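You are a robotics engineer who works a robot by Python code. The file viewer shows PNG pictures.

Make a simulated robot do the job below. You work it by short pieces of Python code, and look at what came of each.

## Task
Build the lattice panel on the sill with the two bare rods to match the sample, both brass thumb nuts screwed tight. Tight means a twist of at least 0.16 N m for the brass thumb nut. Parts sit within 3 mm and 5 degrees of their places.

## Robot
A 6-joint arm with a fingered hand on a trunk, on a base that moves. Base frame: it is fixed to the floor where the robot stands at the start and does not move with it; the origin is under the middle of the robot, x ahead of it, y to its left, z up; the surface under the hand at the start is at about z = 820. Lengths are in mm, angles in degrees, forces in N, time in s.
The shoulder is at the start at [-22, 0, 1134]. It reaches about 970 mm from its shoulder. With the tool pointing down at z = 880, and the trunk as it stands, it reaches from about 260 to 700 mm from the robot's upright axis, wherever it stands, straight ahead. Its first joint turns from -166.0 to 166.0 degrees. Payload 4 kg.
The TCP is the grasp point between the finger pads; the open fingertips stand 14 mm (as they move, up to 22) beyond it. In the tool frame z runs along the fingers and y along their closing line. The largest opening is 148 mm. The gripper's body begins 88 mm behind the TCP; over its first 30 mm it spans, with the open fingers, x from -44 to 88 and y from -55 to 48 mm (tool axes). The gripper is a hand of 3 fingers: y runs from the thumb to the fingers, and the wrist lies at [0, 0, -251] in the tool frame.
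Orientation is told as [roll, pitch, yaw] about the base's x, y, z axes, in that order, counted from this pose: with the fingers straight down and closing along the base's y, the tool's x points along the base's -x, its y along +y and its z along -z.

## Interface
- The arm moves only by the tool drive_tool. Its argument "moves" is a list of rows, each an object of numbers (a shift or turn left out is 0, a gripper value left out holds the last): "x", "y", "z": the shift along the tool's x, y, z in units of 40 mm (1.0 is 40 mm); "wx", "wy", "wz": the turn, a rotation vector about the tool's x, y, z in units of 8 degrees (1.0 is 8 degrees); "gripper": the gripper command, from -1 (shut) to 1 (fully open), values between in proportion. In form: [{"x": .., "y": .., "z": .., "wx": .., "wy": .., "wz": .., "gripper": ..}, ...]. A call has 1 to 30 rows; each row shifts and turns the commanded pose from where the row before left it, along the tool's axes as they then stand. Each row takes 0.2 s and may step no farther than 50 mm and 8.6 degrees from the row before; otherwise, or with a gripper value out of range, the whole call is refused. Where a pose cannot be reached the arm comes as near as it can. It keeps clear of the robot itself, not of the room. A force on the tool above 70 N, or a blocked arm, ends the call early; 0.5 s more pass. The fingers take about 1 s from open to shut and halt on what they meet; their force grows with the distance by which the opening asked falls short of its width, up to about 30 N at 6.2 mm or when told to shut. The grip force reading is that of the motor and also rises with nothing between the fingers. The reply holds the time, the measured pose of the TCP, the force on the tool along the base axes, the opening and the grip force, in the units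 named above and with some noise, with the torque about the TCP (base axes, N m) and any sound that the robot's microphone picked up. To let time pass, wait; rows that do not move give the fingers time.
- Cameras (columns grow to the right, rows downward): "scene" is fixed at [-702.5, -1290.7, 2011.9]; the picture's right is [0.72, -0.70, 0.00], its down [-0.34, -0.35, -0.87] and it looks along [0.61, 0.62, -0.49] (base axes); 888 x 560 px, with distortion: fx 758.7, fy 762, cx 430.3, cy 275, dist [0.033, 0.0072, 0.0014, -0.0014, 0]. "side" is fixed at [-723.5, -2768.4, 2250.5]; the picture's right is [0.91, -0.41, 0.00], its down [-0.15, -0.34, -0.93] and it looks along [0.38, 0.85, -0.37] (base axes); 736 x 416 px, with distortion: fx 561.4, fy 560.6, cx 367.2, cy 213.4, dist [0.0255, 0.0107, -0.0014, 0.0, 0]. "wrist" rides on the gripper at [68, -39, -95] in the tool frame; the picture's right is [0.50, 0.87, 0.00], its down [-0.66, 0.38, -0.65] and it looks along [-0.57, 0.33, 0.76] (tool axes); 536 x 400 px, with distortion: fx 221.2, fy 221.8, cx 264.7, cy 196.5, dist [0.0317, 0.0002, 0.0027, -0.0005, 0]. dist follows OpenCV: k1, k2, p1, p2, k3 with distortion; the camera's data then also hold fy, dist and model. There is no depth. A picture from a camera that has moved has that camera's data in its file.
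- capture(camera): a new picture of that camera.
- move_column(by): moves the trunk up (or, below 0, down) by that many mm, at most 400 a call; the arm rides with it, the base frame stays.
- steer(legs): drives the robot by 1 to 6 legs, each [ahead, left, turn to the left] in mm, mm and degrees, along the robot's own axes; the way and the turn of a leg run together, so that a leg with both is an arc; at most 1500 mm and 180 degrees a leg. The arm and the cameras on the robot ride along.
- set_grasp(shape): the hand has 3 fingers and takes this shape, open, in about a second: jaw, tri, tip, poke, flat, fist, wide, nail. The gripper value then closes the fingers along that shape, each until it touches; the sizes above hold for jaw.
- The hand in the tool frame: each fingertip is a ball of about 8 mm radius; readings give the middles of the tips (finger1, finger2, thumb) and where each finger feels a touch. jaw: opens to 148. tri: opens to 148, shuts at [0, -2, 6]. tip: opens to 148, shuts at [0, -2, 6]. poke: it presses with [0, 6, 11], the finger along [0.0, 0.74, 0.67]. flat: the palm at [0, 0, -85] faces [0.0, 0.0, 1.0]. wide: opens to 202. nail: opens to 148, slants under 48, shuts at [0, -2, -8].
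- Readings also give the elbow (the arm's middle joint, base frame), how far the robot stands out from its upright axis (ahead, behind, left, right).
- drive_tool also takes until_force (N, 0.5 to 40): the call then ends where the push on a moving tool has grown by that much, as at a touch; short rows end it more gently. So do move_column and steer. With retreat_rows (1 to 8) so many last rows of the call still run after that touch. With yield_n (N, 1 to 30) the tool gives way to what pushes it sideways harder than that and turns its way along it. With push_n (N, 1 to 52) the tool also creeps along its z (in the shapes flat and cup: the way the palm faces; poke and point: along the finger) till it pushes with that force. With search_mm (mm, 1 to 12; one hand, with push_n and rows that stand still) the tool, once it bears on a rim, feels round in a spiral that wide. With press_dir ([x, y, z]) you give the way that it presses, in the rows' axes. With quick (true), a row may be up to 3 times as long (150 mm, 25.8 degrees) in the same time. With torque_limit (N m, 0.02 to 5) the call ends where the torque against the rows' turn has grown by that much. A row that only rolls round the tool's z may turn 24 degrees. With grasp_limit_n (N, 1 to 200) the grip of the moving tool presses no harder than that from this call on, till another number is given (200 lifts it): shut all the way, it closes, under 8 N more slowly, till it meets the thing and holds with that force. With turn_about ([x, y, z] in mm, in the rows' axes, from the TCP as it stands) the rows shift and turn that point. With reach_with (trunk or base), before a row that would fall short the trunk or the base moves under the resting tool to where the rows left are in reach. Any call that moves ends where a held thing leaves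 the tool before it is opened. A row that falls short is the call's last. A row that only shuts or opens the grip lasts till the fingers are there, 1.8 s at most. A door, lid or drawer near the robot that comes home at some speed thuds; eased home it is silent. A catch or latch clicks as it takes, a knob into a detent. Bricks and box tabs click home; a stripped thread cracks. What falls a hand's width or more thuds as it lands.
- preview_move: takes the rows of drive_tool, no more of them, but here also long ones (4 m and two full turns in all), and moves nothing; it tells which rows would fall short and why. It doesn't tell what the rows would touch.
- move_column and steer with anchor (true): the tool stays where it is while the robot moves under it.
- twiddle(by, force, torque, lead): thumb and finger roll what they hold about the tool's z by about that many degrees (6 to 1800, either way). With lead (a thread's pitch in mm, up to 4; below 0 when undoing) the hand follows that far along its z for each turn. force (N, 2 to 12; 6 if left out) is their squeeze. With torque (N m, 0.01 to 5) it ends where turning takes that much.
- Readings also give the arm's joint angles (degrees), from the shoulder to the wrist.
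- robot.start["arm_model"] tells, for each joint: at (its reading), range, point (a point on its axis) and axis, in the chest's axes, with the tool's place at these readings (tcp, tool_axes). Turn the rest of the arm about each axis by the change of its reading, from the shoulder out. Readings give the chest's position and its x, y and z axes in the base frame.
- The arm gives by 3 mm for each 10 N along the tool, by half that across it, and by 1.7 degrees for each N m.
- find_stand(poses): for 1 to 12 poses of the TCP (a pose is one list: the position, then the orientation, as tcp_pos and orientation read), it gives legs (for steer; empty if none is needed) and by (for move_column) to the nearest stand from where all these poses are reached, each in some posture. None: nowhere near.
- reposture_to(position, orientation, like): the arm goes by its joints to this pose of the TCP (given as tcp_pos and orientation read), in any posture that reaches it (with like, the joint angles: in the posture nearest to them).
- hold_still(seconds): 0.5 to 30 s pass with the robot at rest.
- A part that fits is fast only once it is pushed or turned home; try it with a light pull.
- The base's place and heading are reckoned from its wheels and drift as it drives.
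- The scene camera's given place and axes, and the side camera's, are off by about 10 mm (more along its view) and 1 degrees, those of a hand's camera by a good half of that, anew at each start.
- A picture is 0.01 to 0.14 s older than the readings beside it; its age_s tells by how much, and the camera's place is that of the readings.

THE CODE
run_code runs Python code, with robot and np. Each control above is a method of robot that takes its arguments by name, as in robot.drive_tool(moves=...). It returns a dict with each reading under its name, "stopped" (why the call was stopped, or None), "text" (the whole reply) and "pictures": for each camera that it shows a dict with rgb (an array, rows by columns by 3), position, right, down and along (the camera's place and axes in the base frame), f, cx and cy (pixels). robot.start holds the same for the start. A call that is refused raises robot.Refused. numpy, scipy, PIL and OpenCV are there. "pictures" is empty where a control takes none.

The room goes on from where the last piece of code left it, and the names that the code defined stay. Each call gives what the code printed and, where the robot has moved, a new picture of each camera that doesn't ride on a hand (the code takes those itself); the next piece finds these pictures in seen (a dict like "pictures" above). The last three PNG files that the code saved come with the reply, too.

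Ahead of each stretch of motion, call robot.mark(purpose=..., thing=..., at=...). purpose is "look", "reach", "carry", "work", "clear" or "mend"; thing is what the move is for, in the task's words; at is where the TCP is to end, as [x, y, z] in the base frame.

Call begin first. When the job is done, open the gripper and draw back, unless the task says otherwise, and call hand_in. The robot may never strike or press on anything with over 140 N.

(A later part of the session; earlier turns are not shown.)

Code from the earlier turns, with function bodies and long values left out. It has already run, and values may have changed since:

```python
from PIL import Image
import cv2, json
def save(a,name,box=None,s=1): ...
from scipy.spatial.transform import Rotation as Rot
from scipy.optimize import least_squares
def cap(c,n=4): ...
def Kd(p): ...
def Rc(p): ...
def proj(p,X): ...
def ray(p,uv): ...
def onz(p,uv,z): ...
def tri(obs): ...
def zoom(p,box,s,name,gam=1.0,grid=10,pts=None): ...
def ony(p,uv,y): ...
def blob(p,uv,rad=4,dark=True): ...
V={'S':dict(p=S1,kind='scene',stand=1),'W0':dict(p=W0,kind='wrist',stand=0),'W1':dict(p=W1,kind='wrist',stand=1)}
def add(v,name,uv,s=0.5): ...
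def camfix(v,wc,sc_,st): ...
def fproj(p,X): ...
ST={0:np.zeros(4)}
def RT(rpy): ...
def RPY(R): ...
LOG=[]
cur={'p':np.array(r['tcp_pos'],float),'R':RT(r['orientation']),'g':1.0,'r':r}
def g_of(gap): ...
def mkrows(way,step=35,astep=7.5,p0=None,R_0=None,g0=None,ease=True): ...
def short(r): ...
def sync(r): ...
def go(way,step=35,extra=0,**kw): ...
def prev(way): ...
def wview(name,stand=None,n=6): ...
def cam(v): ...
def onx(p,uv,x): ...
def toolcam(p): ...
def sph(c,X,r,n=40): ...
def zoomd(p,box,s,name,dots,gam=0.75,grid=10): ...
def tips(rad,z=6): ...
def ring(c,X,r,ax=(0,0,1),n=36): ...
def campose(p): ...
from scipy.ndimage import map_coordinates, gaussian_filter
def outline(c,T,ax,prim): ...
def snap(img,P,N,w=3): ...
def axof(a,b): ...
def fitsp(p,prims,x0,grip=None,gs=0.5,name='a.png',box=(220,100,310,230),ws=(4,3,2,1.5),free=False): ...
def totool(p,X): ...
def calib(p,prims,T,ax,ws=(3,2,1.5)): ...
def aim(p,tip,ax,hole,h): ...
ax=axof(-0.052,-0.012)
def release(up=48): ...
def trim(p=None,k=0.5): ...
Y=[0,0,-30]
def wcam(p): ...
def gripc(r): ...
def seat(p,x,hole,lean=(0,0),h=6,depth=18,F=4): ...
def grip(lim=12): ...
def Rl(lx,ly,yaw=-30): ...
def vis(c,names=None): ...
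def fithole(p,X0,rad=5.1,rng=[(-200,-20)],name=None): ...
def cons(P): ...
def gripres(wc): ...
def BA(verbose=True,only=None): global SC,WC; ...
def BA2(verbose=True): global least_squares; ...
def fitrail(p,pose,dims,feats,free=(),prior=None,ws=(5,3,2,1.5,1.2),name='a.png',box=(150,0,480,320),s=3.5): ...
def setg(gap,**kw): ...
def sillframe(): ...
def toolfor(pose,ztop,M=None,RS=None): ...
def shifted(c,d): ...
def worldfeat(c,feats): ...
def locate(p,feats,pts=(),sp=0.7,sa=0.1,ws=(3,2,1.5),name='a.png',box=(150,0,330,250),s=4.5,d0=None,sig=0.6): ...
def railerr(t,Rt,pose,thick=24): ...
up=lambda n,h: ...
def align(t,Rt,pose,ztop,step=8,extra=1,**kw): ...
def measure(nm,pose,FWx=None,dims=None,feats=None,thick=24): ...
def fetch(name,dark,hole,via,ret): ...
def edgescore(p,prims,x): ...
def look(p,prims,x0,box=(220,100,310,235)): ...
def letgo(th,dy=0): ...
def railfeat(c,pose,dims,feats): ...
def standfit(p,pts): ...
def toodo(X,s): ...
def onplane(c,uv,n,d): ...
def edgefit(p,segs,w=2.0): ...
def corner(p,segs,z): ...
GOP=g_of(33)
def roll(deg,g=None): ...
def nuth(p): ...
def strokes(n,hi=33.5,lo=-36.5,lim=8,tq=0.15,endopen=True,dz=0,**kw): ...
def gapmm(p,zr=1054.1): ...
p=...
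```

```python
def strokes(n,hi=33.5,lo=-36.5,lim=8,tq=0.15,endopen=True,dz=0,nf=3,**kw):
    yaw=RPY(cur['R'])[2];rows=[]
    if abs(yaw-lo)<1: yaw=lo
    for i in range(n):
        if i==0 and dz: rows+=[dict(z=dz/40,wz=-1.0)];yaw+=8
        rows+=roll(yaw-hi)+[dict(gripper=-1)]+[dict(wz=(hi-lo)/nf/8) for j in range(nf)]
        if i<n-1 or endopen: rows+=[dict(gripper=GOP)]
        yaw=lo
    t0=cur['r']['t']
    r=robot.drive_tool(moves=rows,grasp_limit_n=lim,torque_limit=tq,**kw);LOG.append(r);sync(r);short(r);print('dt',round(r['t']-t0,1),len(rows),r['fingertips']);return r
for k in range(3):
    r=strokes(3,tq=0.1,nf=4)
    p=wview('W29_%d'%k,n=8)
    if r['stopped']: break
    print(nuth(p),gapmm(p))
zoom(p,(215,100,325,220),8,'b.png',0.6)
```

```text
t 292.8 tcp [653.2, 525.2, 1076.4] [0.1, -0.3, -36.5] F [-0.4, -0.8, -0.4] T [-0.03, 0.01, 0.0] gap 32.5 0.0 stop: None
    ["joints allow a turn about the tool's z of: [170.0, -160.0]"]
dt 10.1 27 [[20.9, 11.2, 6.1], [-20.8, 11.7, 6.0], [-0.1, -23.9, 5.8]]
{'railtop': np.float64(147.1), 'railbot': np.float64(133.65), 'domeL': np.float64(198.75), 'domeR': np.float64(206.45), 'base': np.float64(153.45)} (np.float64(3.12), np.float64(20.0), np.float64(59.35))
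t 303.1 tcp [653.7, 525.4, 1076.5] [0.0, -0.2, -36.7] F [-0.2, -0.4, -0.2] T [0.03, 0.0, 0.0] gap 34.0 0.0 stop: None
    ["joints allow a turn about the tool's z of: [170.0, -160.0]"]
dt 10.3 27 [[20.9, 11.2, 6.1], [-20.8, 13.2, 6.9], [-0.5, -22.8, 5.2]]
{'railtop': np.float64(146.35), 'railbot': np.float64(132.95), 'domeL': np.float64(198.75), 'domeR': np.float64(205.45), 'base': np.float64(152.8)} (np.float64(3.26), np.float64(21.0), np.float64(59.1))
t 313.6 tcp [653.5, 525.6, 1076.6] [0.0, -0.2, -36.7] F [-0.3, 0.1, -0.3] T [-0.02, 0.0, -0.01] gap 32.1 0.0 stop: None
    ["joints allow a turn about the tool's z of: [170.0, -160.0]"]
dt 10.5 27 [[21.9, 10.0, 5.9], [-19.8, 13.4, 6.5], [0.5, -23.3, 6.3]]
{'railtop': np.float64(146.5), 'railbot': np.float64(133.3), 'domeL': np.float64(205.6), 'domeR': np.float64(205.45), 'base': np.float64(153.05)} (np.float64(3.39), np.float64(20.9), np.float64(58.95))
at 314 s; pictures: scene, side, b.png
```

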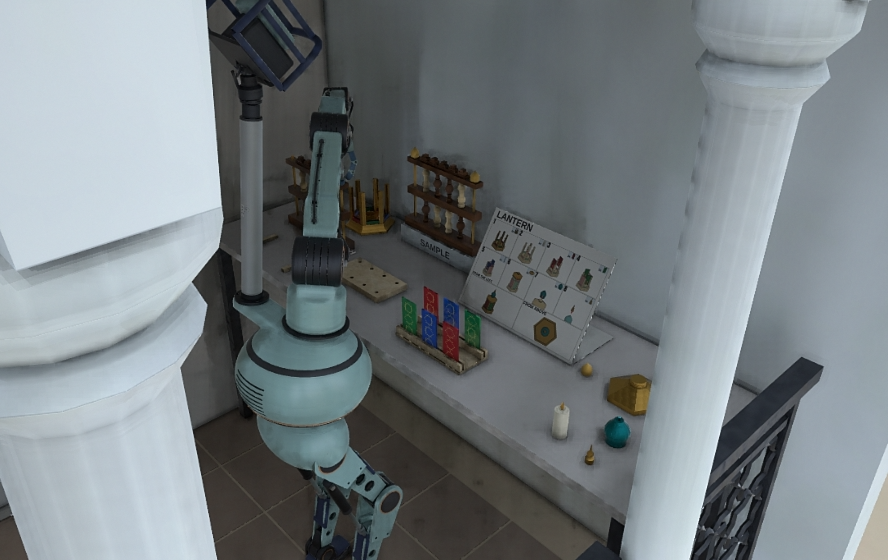

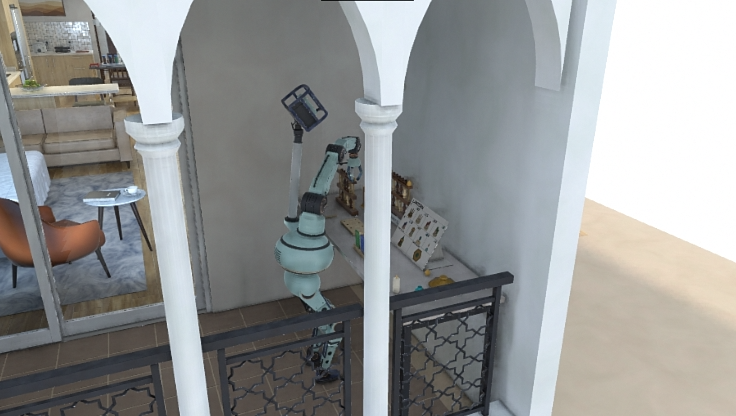

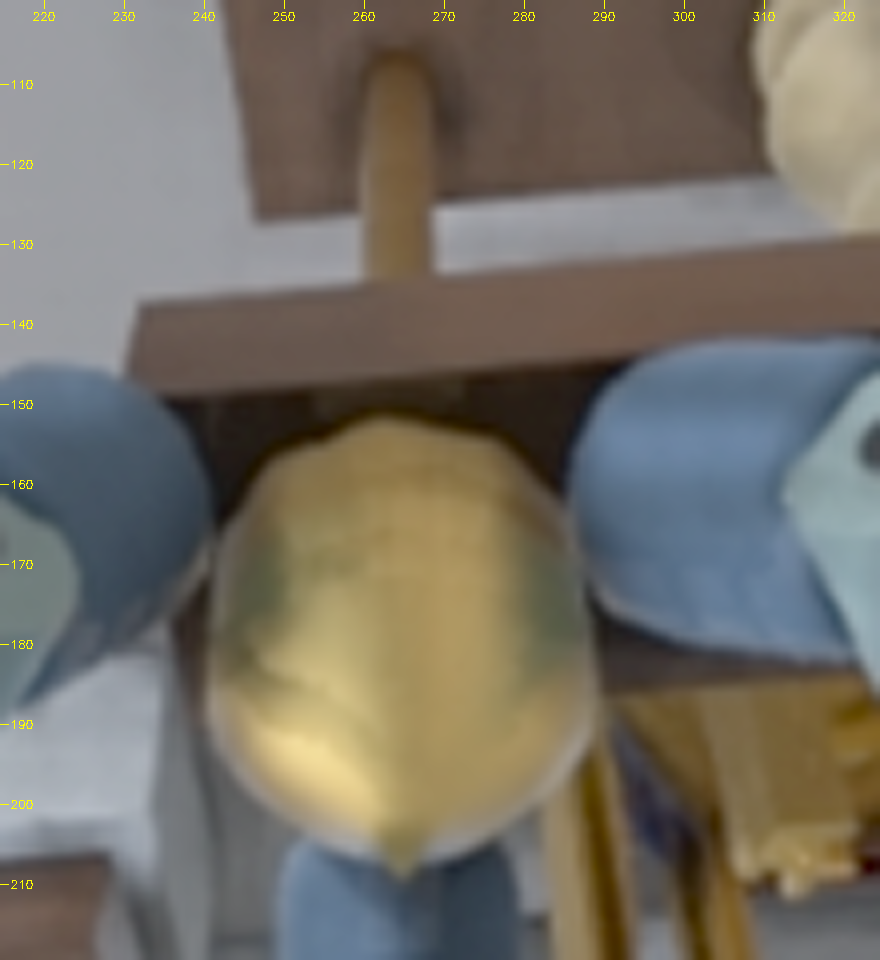

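```python
def tighten(hi=33.5,lim=25,tq=0.2,step=2.0,n=25):
    yaw=RPY(cur['R'])[2]
    rows=(roll(yaw-hi) if abs(yaw-hi)>1 else [])+[dict(gripper=-1)]
    r=robot.drive_tool(moves=rows,grasp_limit_n=lim);LOG.append(r);sync(r);short(r);print(r['fingertips'])
    r=robot.drive_tool(moves=[dict(wz=step/8) for j in range(n)],torque_limit=tq);LOG.append(r);sync(r);short(r);print(r['fingertips'])
    return r
robot.mark(purpose='work',thing='brass thumb nut',at=[653,526,1076])
r=tighten()
p=wview('W30',n=8)
zoom(p,(215,100,325,220),8,'b.png',0.6)
```

```text
t 316.6 tcp [652.4, 526.0, 1076.5] [0.0, 0.0, 33.6] F [-3.6, 1.3, -2.6] T [0.03, 0.06, 0.01] gap 22.9 25.4 stop: None
    ['touch: [[14.1, 7.2, 5.4], [-12.5, 7.8, 5.3], [0.2, -11.7, 3.5]]', "joints allow a turn about the tool's z of: [240.0, -90.0]"]
[[17.0, 9.3, 4.7], [-15.0, 9.9, 5.5], [0.3, -16.5, 4.8]]
t 318.7 tcp [653.3, 526.8, 1076.9] [0.2, 0.0, 22.9] F [1.5, 1.9, 0.7] T [0.09, 0.03, 0.21] gap 22.8 24.6 stop: stopped in row 7: the torque grew by the amount asked; the commanded pose is now the measured one
    ['touch: [[14.9, 5.8, 5.6], [-10.2, 8.2, 5.0], [1.3, -12.2, 4.5]]', "joints allow a turn about the tool's z of: [230.0, -110.0]", 'stopped in row 7: the torque grew by the amount asked; the commanded pose is now the measured one']
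[[18.9, 8.2, 5.4], [-12.2, 11.4, 4.9], [0.3, -16.5, 4.8]]
at 319 s; pictures: scene, side, b.png
```

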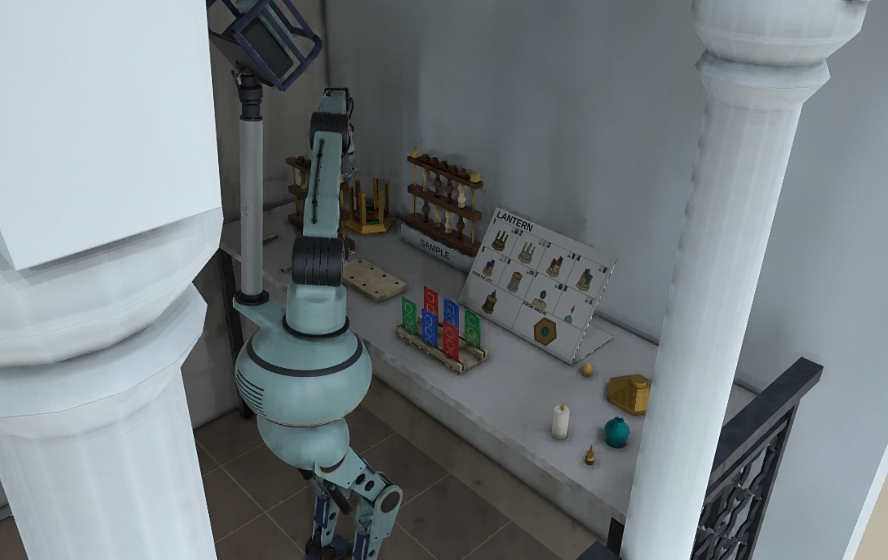

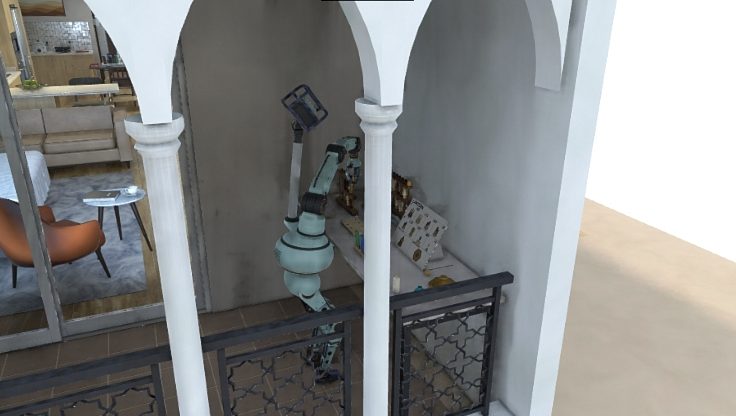

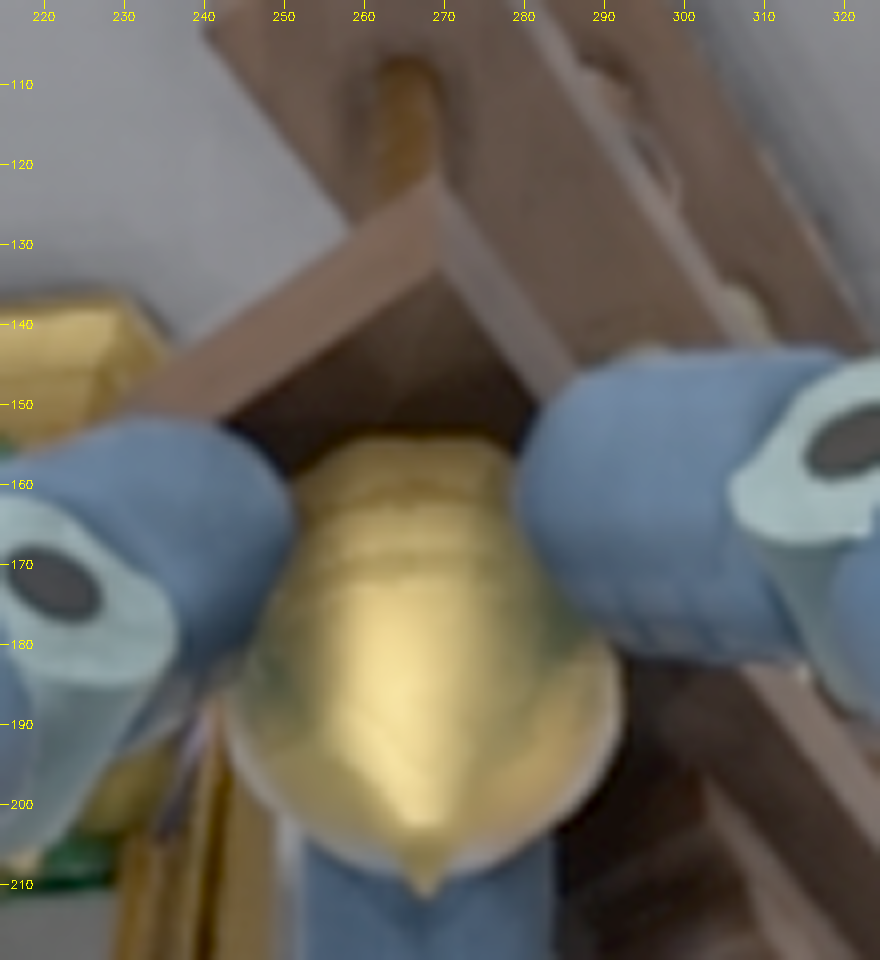

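```python
r=robot.drive_tool(moves=[dict(wz=1/8),dict(wz=1/8),dict(x=0.0)]);LOG.append(r);sync(r);short(r);print(r['fingertips'])
T=[r['torque'][2]]
for i in range(2):
    r=robot.hold_still(seconds=0.5);T.append(r['torque'][2]);short(r)
print(T,np.mean(T))
```

```text
t 319.8 tcp [654.6, 525.0, 1075.2] [0.0, -0.1, 21.2] F [1.1, -0.9, -0.3] T [0.02, 0.11, 0.25] gap 22.8 24.4 stop: None
    ['touch: [[14.2, 7.4, 5.0], [-10.9, 4.3, 4.5], [1.5, -10.7, 2.8]]', "joints allow a turn about the tool's z of: [230.0, -110.0]"]
[[18.0, 10.3, 4.8], [-15.9, 4.8, 4.7], [0.3, -15.9, 4.2]]
t 320.3 tcp [654.6, 525.1, 1075.2] [0.0, -0.1, 21.2] F [3.1, -1.6, 0.7] T [0.04, 0.1, 0.22] gap 22.8 24.9 stop: None
    ['mean force: [1.78, -1.51, 0.2]', 'touch: [[14.2, 8.3, 4.8], [-11.5, 4.9, 3.7], [0.3, -11.0, 3.4]]']
t 320.9 tcp [654.7, 525.0, 1075.2] [0.0, -0.1, 21.1] F [2.3, -1.3, -0.3] T [0.03, 0.12, 0.15] gap 22.8 25.6 stop: None
    ['mean force: [1.83, -2.03, 0.11]', 'touch: [[14.5, 8.2, 4.7], [-11.4, 4.7, 3.3], [1.9, -11.6, 3.2]]']
[0.25, 0.22, 0.15] 0.20666666666666667
at 321 s; pictures: scene, side
```

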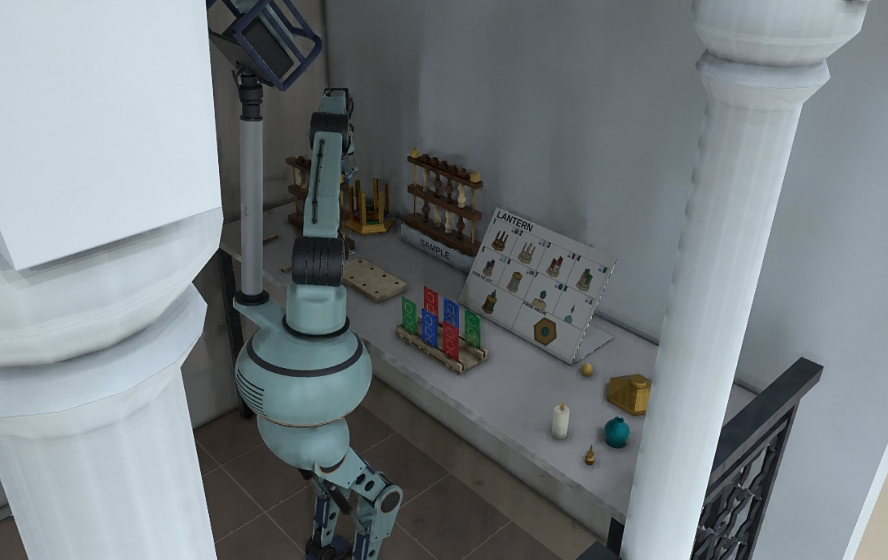

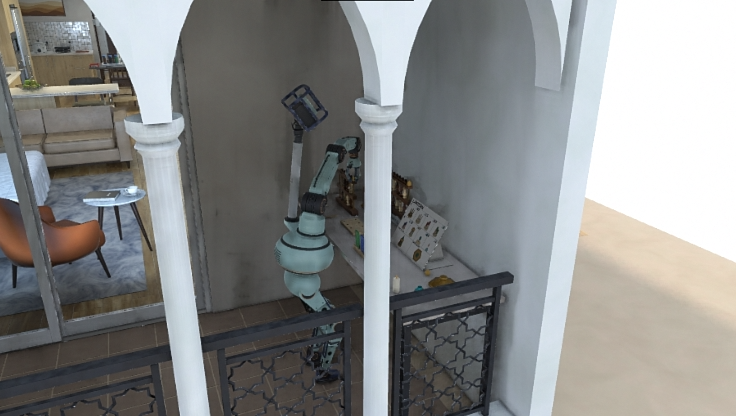

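```python
p=wview('W31',n=8)
zoom(p,(215,100,325,220),8,'b.png',0.6)
def rim(p,z=None,u0=243,u1=287):
    img=p['rgb'].astype(float);out=[]
    for u in np.arange(u0,u1,1.0):
        vs=np.arange(148.5,168,0.1)
        q=np.stack([map_coordinates(img[...,k],[vs,np.full_like(vs,u)],order=3,mode='nearest',prefilter=False) for k in range(3)],-1)
        y=q[:,0]+q[:,1]-1.2*q[:,2];g=np.gradient(y);i=g.argmax()
        out.append((u,vs[i],g[i]*10))
    return np.array(out)
import matplotlib;matplotlib.use('Agg');import matplotlib.pyplot as plt
fig,ax=plt.subplots(figsize=(10,6))
for nm,ur in (('W28_1',(244,285)),('W28_2',(244,285)),('W29_0',(244,285)),('W29_1',(244,285)),('W29_2',(244,285)),('W30',(252,279)),('W31',(252,279))):
    q=V[nm]['p'];E=rim(q,u0=ur[0],u1=ur[1]);c=toolcam(q);X=onz(c,E[:,:2],20.5)
    t,Rt=campose(q)
    img=q['rgb'].astype(float)
    s=least_squares(lambda x:np.hypot(X[:,0]-x[0],X[:,1]-x[1])-14.0,[0,0],loss='soft_l1',f_scale=0.3).x
    D=(X-[s[0],s[1],20.5])@Rt.T;ang=np.degrees(np.arctan2(D[:,1],D[:,0]))%360;rr=np.hypot(D[:,0],D[:,1])
    ax.plot(ang,rr,'.-',label=nm)
ax.legend();ax.set_ylim(13,15);ax.grid();fig.savefig('a.png');plt.close(fig)
```

```text
Traceback (most recent call last):
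  File "code100", line 12, in <module>
    import matplotlib;matplotlib.use('Agg');import matplotlib.pyplot as plt
    ^^^^^^^^^^^^^^^^^
ModuleNotFoundError: No module named 'matplotlib'
at 321 s; pictures: b.png
```

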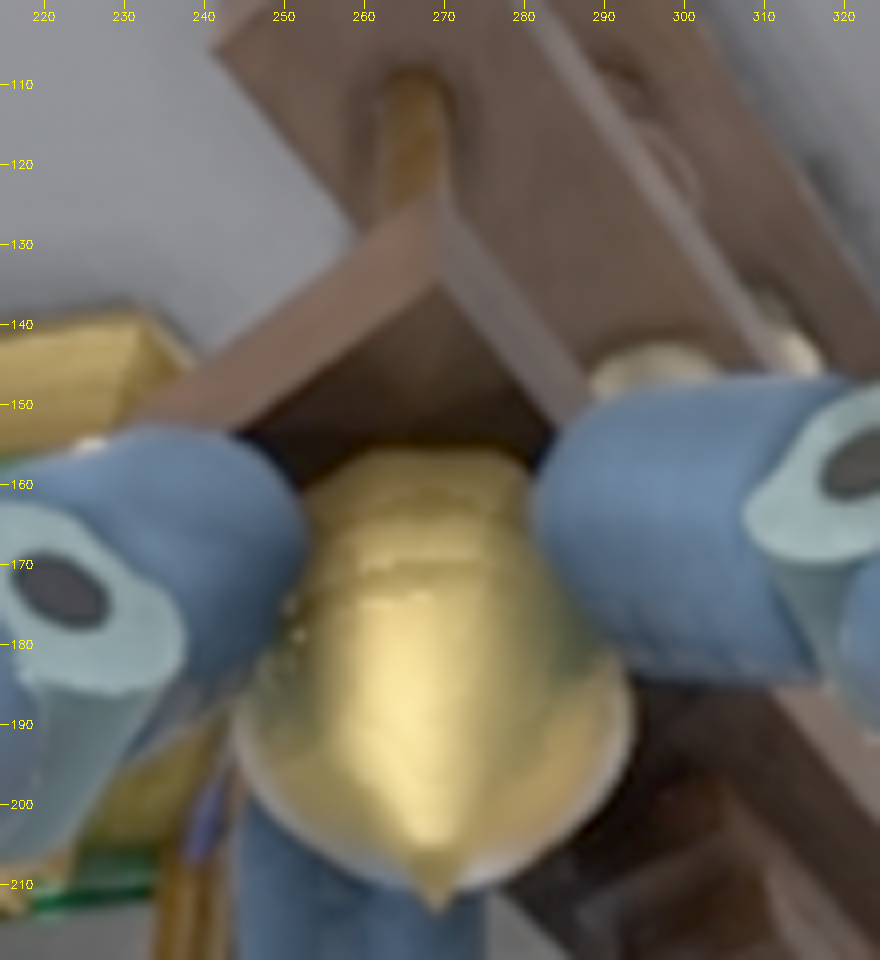

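```python
def phase(nm,ur,N=10):
    q=V[nm]['p'];E=rim(q,u0=ur[0],u1=ur[1]);c=toolcam(q);X=onz(c,E[:,:2],20.5);t,Rt=campose(q)
    best=None
    for ph0 in np.arange(0,360/N,6):
        def res(x):
            d=X[:,:2]-x[:2];a=np.degrees(np.arctan2(d[:,1],d[:,0]));w=(a-x[2])%(360/N)-180/N
            return np.hypot(*d.T)-14.3*np.cos(np.pi/N)/np.cos(np.radians(w))
        s=least_squares(res,[0,0,ph0],loss='soft_l1',f_scale=0.2)
        if best is None or s.cost<best.cost:best=s
    a=np.radians(best.x[2]);d=Rt@[np.cos(a),np.sin(a),0]
    print(nm,'centre',best.x[:2],'vertex world',round(np.degrees(np.arctan2(d[1],d[0]))%(360/N),1),'rms',np.sqrt(np.mean(best.fun**2)).round(2))
for nm in ('W25','W26','W27_0','W27_1','W28_0','W28_1','W28_2','W29_0','W29_1','W29_2'): phase(nm,(246,284))
phase('W30',(253,279));phase('W31',(255,281))
```

```text
W25 centre [0.07 0.51] vertex world 30.8 rms 0.19
W26 centre [0.38 0.17] vertex world 15.2 rms 0.16
W27_0 centre [ 1.36 -0.81] vertex world 33.6 rms 0.15
W27_1 centre [ 1.97 -0.64] vertex world 12.6 rms 0.1
W28_0 centre [ 1.27 -0.17] vertex world 29.2 rms 0.13
W28_1 centre [0.74 0.22] vertex world 9.8 rms 0.11
W28_2 centre [ 1.04 -0.76] vertex world 28.8 rms 0.15
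W29_0 centre [1.54 0.12] vertex world 13.4 rms 0.09
W29_1 centre [ 1.83 -0.31] vertex world 35.2 rms 0.14
W29_2 centre [ 1.62 -0.43] vertex world 34.7 rms 0.15
W30 centre [1.38 1.33] vertex world 34.8 rms 0.1
W31 centre [0.83 2.67] vertex world 32.8 rms 0.14
at 321 s; pictures: none, as the robot has not moved
```

```python
sync(cur['r']);cur['g']=-1
robot.mark(purpose='clear',thing='brass thumb nut',at=[653,520,1130])
r=setg(40)
p0=cur['p'].copy()
r=go([(p0+[0,0,16],None,None,16),(p0+[-2,-6,56],[0,0,15],g_of(48),22)])
p=wview('W32',n=8);print(campose(p)[0])
Image.fromarray(cv2.resize(p['rgb'],None,fx=2,fy=2,interpolation=cv2.INTER_CUBIC)).save('a.png')
zoom(p,(225,90,315,190),10,'b.png',0.6)
q=V['W20']['p'];c=wcam(q)
print('roof',onz(c,np.array([[243,273],[244,320],[170,252]]),816.5),'board',onz(c,np.array([[348,226],[365,221]]),816.5))
print('nut2',onz(c,np.array([[299,284.5]]),816.5+34),onz(wcam(V['W19']['p']),np.array([[299,284.5]]),816.5+34),onz(wcam(V['W18']['p']),np.array([[291.2,212]]),816.5+35))
```

```text
t 322.7 tcp [653.1, 525.2, 1076.2] [-0.2, -0.2, 20.8] F [-0.8, -0.6, 0.5] T [0.0, 0.0, -0.01] gap 39.8 0.2 stop: None
    ['mean force: [0.79, -0.57, -0.45]', 'touch: [-, [-21.8, 16.6, 15.4], -]', "joints allow a turn about the tool's z of: [230.0, -110.0]"]
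[[24.1, 14.7, 5.8], [-23.7, 14.5, 5.7], [0.3, -28.1, 5.8]]
t 323.8 tcp [650.8, 519.7, 1132.5] [0.0, -0.4, 14.8] F [0.3, -0.4, -0.7] T [-0.04, 0.01, 0.02] gap 46.4 0.0 stop: None
    ["joints allow a turn about the tool's z of: [220.0, -110.0]"]
[ 651.25  520.11 1132.1 ]
roof [[ 689.4  -502.22  816.5 ]
 [ 784.42 -563.06  816.5 ]
 [ 628.6  -537.06  816.5 ]] board [[ 673.61 -394.59  816.5 ]
 [ 674.4  -381.87  816.5 ]]
nut2 [[ 675.35 -441.49  850.5 ]] [[ 675.72 -441.62  850.5 ]] [[ 676.79 -440.53  851.5 ]]
at 324 s; pictures: scene, side, a.png, b.png
```

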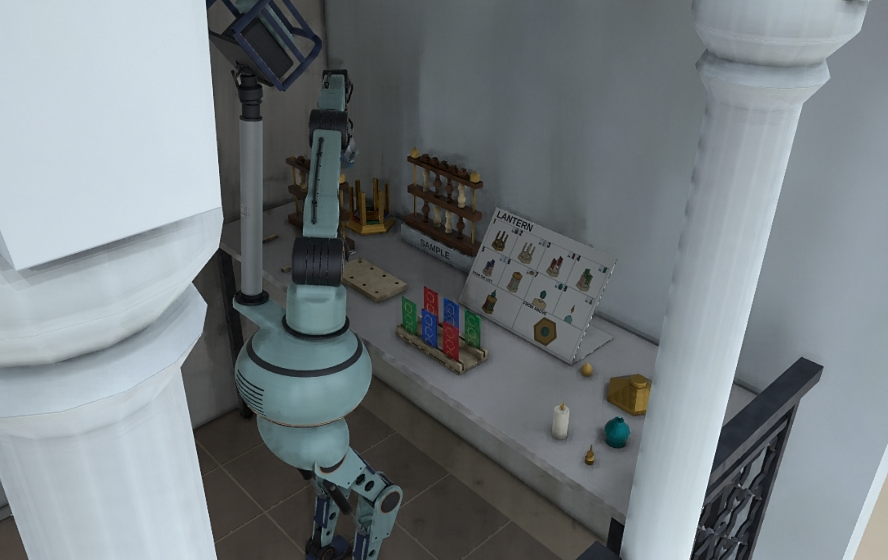

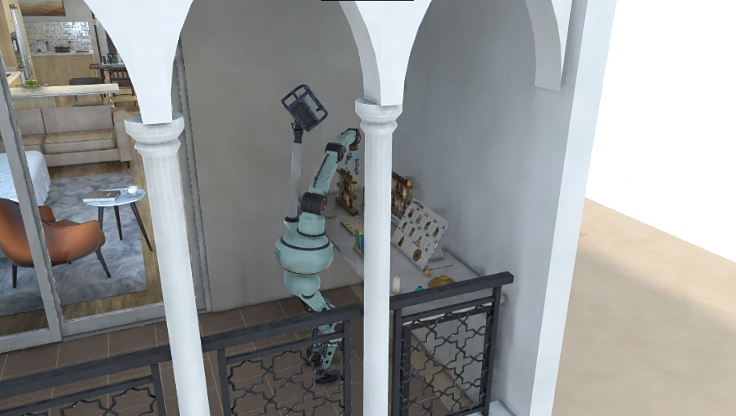

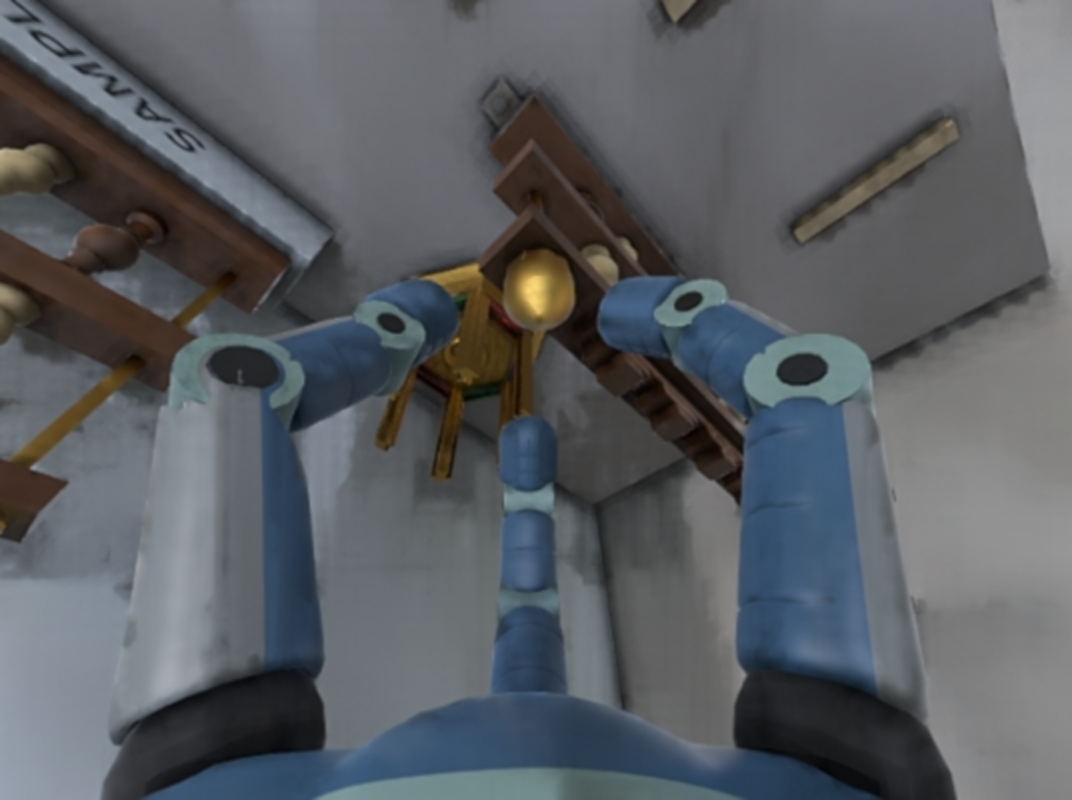

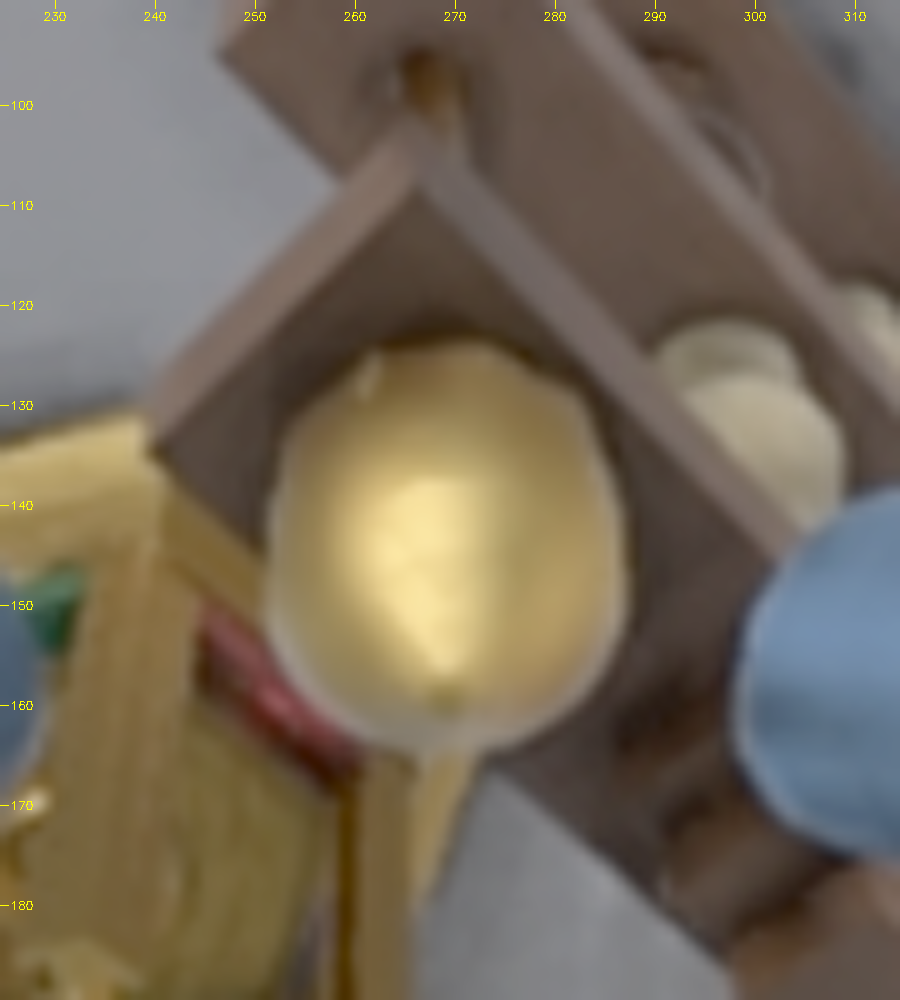

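```python
zoom(V['W18']['p'],(300,130,460,330),5,'a.png',0.8,grid=20)
zoom(V['W19']['p'],(300,170,460,370),5,'b.png',0.8,grid=20)
sc=cap('scene',8)
zoom(sc,(540,240,660,420),5,'c.png',0.7,grid=20)
```

```text
at 324 s; pictures: a.png, b.png, c.png
```

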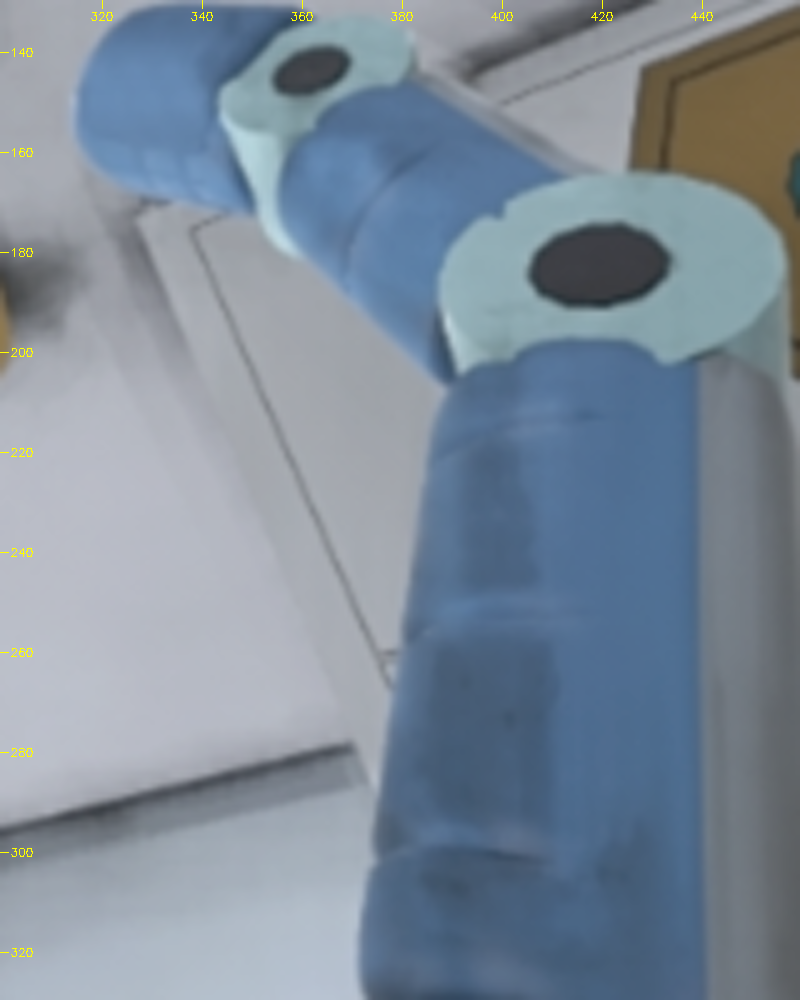

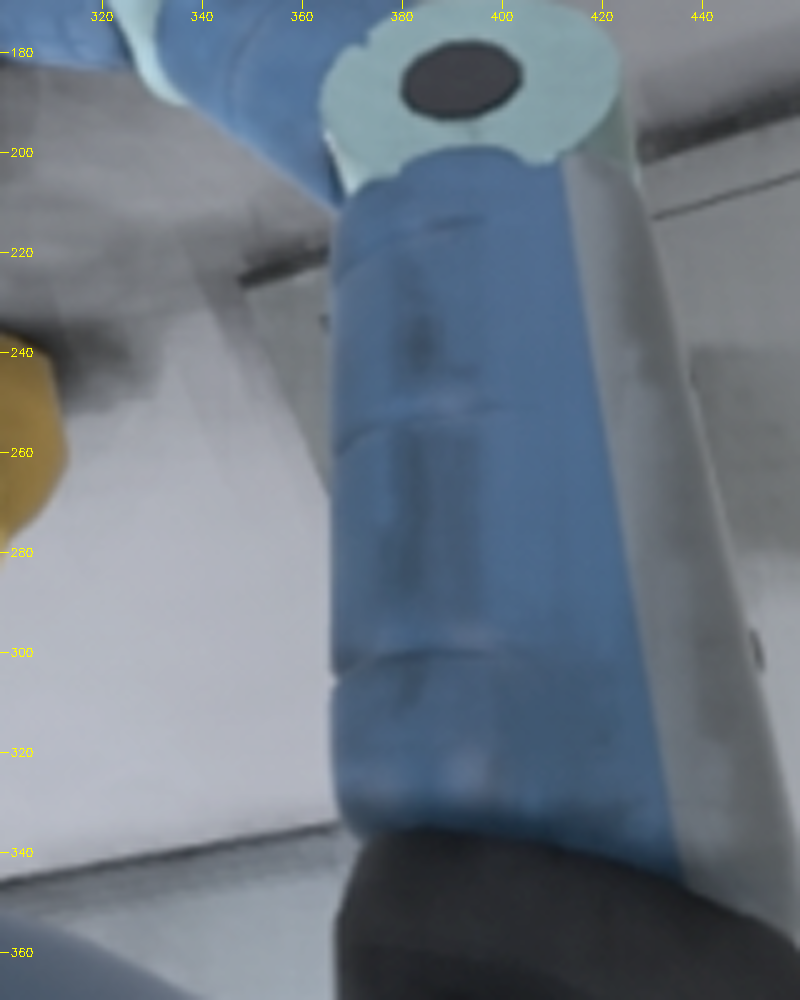

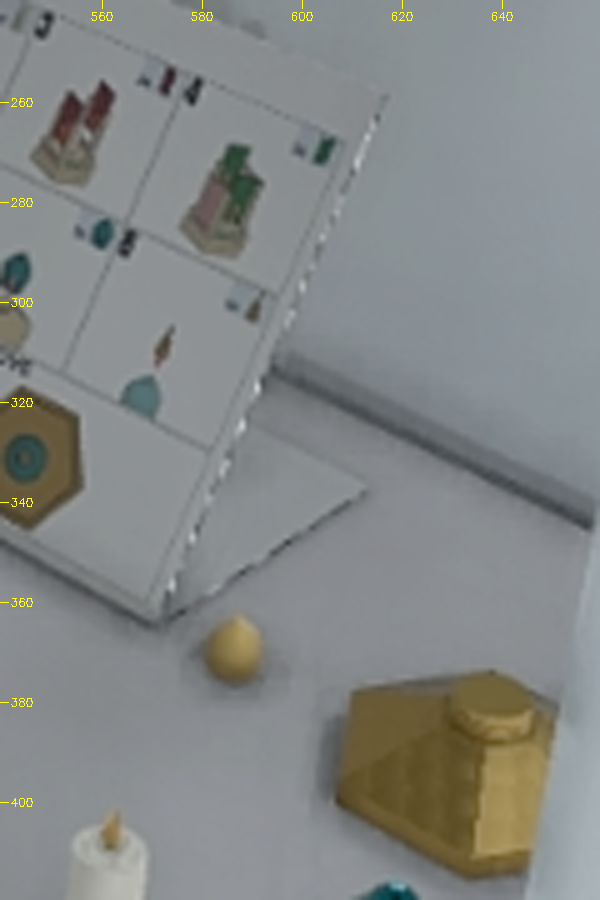

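```python
cs=cam('S');s2=ST[2]
bc=onz(cs,np.array([[571.5,364.5],[613,337.5]]),816.5);print('base corners',bc,[toodo(b,s2) for b in bc])
nt=onz(cs,np.array([[587.3,362.7]]),850.5)[0];print('nut2 tip',toodo(nt,s2))
d=bc[1]-bc[0];d/=np.linalg.norm(d);nrm=np.cross(d,[0,0,1.])
top=onplane(cs,np.array([[616.5,259]]),nrm,bc[0]@nrm)[0];print('top',toodo(top,s2),np.degrees(np.arctan2((top-bc[0])@d,top[2]-816.5)))
c8=wcam(V['W18']['p']);c9=wcam(V['W19']['p'])
for z in (817,820,823):print(z,onz(c8,np.array([[327,172.5]]),z),onz(c9,np.array([[348,227]]),z))
print('roof',[toodo(x,s2) for x in onz(cs,np.array([[607,399.5],[634,415]]),816.5)])
```

```text
base corners [[ 679.69 -396.62  816.5 ]
 [ 863.46 -400.4   816.5 ]] [array([ 675.45, -392.45,  816.63]), array([ 859.2 , -397.27,  816.63])]
nut2 tip [ 671.05 -441.06  850.63]
top [ 819.07 -396.22 1077.32] 28.85925444914453
817 [[ 674.99 -393.53  817.  ]] [[ 674.47 -394.95  817.  ]]
820 [[ 672.66 -393.41  820.  ]] [[ 670.63 -394.74  820.  ]]
823 [[ 670.34 -393.29  823.  ]] [[ 666.79 -394.53  823.  ]]
roof [array([ 622.33, -538.4 ,  816.63]), array([ 620.4 , -615.9 ,  816.63])]
at 324 s; pictures: none, as the robot has not moved
```

```python
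n2=np.array([675.3,-440.8])
hov=np.array([n2[0],n2[1],885.])
way=[((648,470,1140),[0,0,10],None,26),((640,60,1110),[0,0,-12],None,48),((638,-230,1040),[0,0,-25],None,48),((662,-410,950),Y,None,45),(hov+[0,0,22],Y,None,28),(hov,Y,None,22)]
print(len(mkrows(way)[0]))
robot.mark(purpose='reach',thing='brass thumb nut',at=[675,-441,837])
r=go(way,extra=1)
p=wview('W33',n=8);print(campose(p)[0])
c=wcam(p);uv=fproj(c,np.array([[*n2,816.5],[*n2,850.5]]));print(uv)
Image.fromarray(cv2.resize(p['rgb'],None,fx=2,fy=2,interpolation=cv2.INTER_CUBIC)).save('a.png')
zoom(p,(225,105,305,195),11,'b.png',0.8,pts=uv)
```

```text
26
t 329.4 tcp [667.6, -440.2, 884.1] [0.4, 0.1, -30.4] F [-0.9, 0.1, -0.5] T [0.02, 0.02, -0.02] gap 46.6 0.0 stop: None
    ["joints allow a turn about the tool's z of: [280.0, -60.0]"]
[ 667.95 -439.    884.53]
[[261.07 147.58]
 [261.04 171.22]]
at 329 s; pictures: scene, side, a.png, b.png
```

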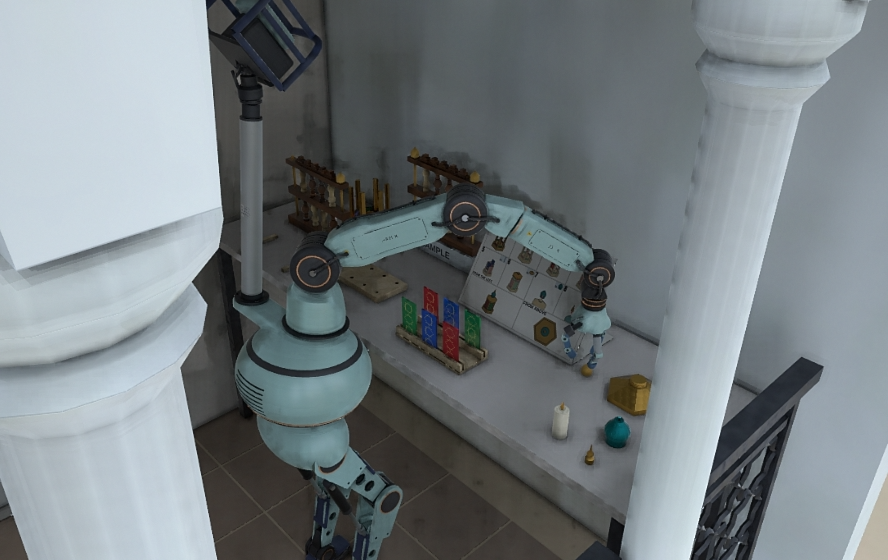

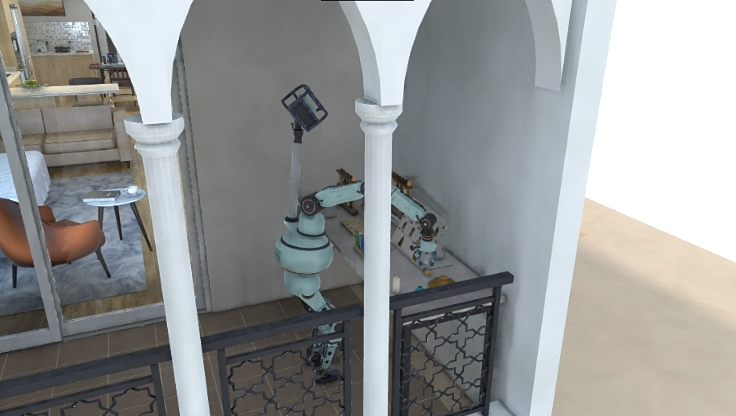

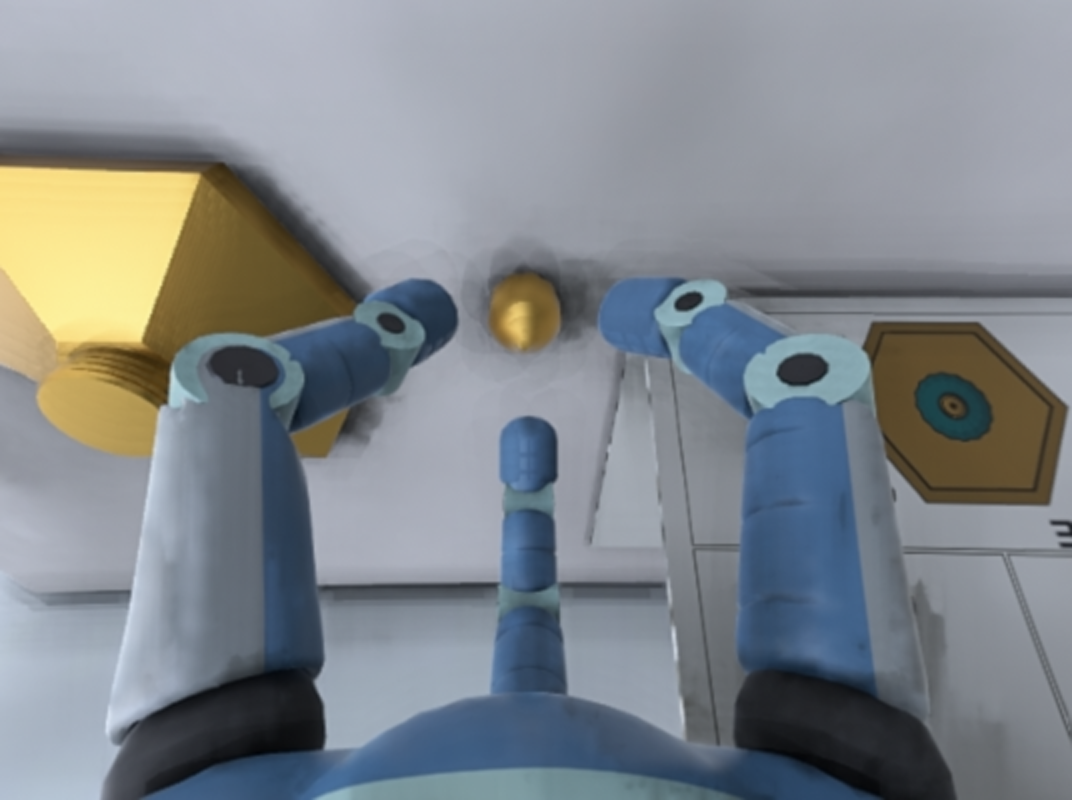

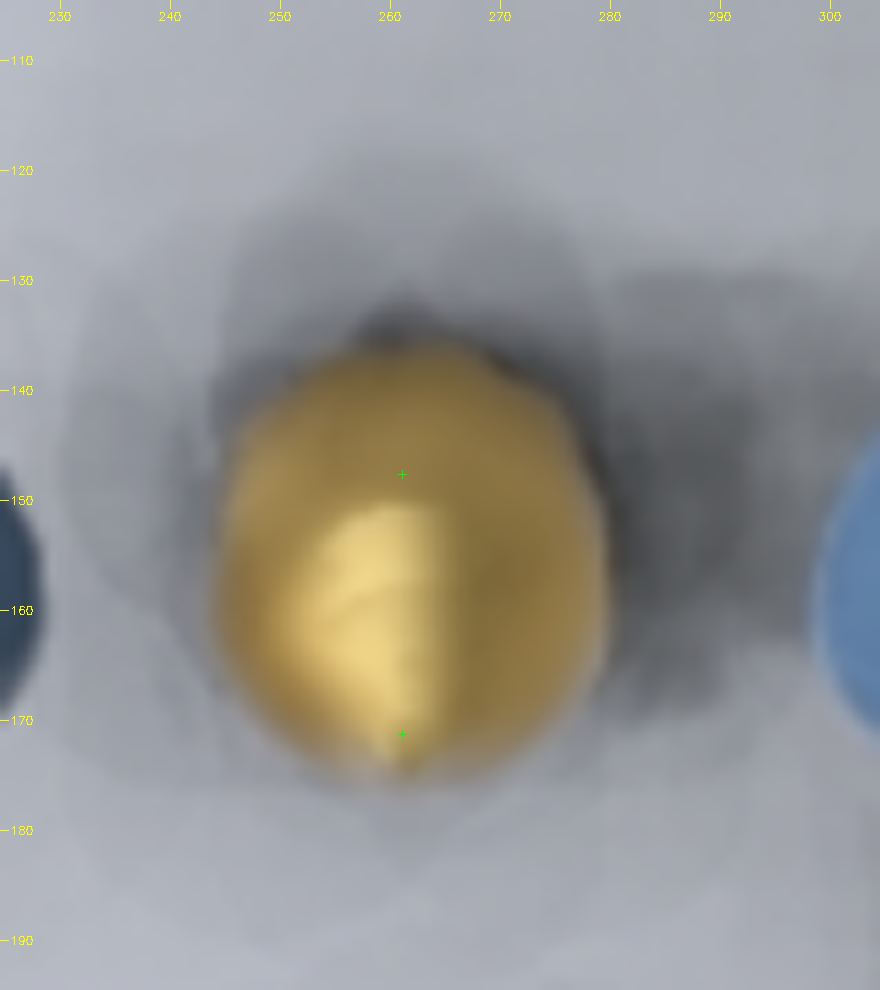

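```python
def nutfit(p,zb,x0):
    c=toolcam(p);img=p['rgb'].astype(float);x=np.array(x0,float);ax=np.array([0,0,-1.])
    prims=[('c',0,14.1,[(200,340)]),('c',18,14.0,[(0,60),(120,180)])]
    for w in (4,3,2):
        E=[]
        for pr in prims:
            P,N=outline(c,[*x,zb],ax,pr);Q,ok=snap(img,P,N,w);E.append((Q,N,ok))
        x=least_squares(lambda x:np.concatenate([((outline(c,[*x,zb],ax,pr)[0]-Q)*N).sum(1)*ok for pr,(Q,N,ok) in zip(prims,E)]),x,loss='soft_l1',f_scale=0.5).x
    return x,np.vstack([outline(c,[*x,zb],ax,pr)[0] for pr in prims])
x9,_=nutfit(V['W19']['p'],20.2,[0,0]);print('first nut',x9)
p=V['W33']['p'];t,Rt=campose(p);zb=t[2]-816.5
x,D=nutfit(p,zb,totool(p,[677.5,-440,816.5])[:2]);N2=t+Rt@[*x,zb];print(x,N2)
zoomd(p,(225,105,305,195),11,'b.png',D)
```

```text
first nut [-0.28  0.23]
[-8.42  2.3 ] [ 676.57 -440.86  816.51]
at 329 s; pictures: b.png
```

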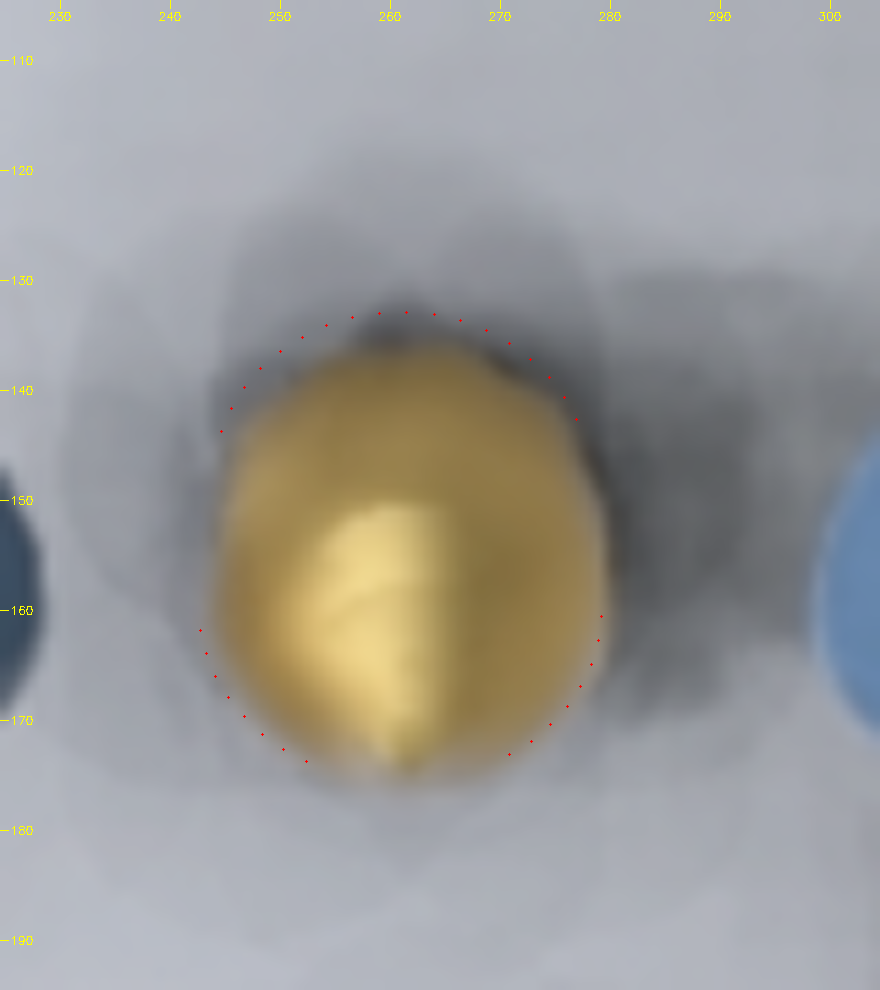

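```python
p=V['W33']['p'];sync(cur['r']);trim(p,1.0)
cur['R']=Rot.from_matrix([cur['R'],campose(p)[1]]).mean().as_matrix();print(cur['p'],RPY(cur['R']))
tgt=np.array([678.2,-440.4,836.9])
r=go([(tgt+[0,0,26],Y,g_of(46),24),(tgt+[0,0,8],Y,g_of(42),10),(tgt,Y,g_of(42),5)],extra=1)
print(r['fingertips'])
p=wview('W34',n=4);print(campose(p)[0])
zoom(p,(205,130,325,250),8,'a.png',0.8)
x,D=nutfit(p,20.2,[0,0]);print(x)
if np.hypot(*x)<3 and not r['stopped']:
    r=grip(10)
    p=wview('W35',n=8);zoom(p,(205,130,325,250),8,'b.png',0.8)
```

```text
[ 667.77 -439.6   884.31] [  0.39   0.06 -30.36]
t 330.8 tcp [676.6, -440.8, 837.4] [-0.3, 0.2, -30.4] F [-0.3, -0.6, 0.6] T [0.01, 0.0, 0.01] gap 42.1 0.1 stop: None
    ["joints allow a turn about the tool's z of: [280.0, -60.0]"]
[[25.4, 14.7, 6.5], [-25.5, 15.5, 6.0], [-0.7, -29.7, 5.9]]
[ 677.94 -441.85  836.73]
[-0.79 -0.6 ]
t 332.1 tcp [676.5, -440.7, 837.2] [-0.3, 0.2, -30.4] F [-0.7, -0.5, 0.3] T [-0.01, 0.01, -0.03] gap 22.8 9.8 stop: None
    ['mean force: [-0.04, -0.16, 0.19]', 'touch: [[12.2, 6.1, 6.1], [-12.1, 5.8, 4.7], [-0.1, -14.0, 4.0]]', "joints allow a turn about the tool's z of: [280.0, -60.0]"]
[[15.6, 9.6, 5.8], [-16.1, 8.6, 5.3], [0.1, -19.0, 6.1]]
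at 332 s; pictures: scene, side, a.png, b.png
```

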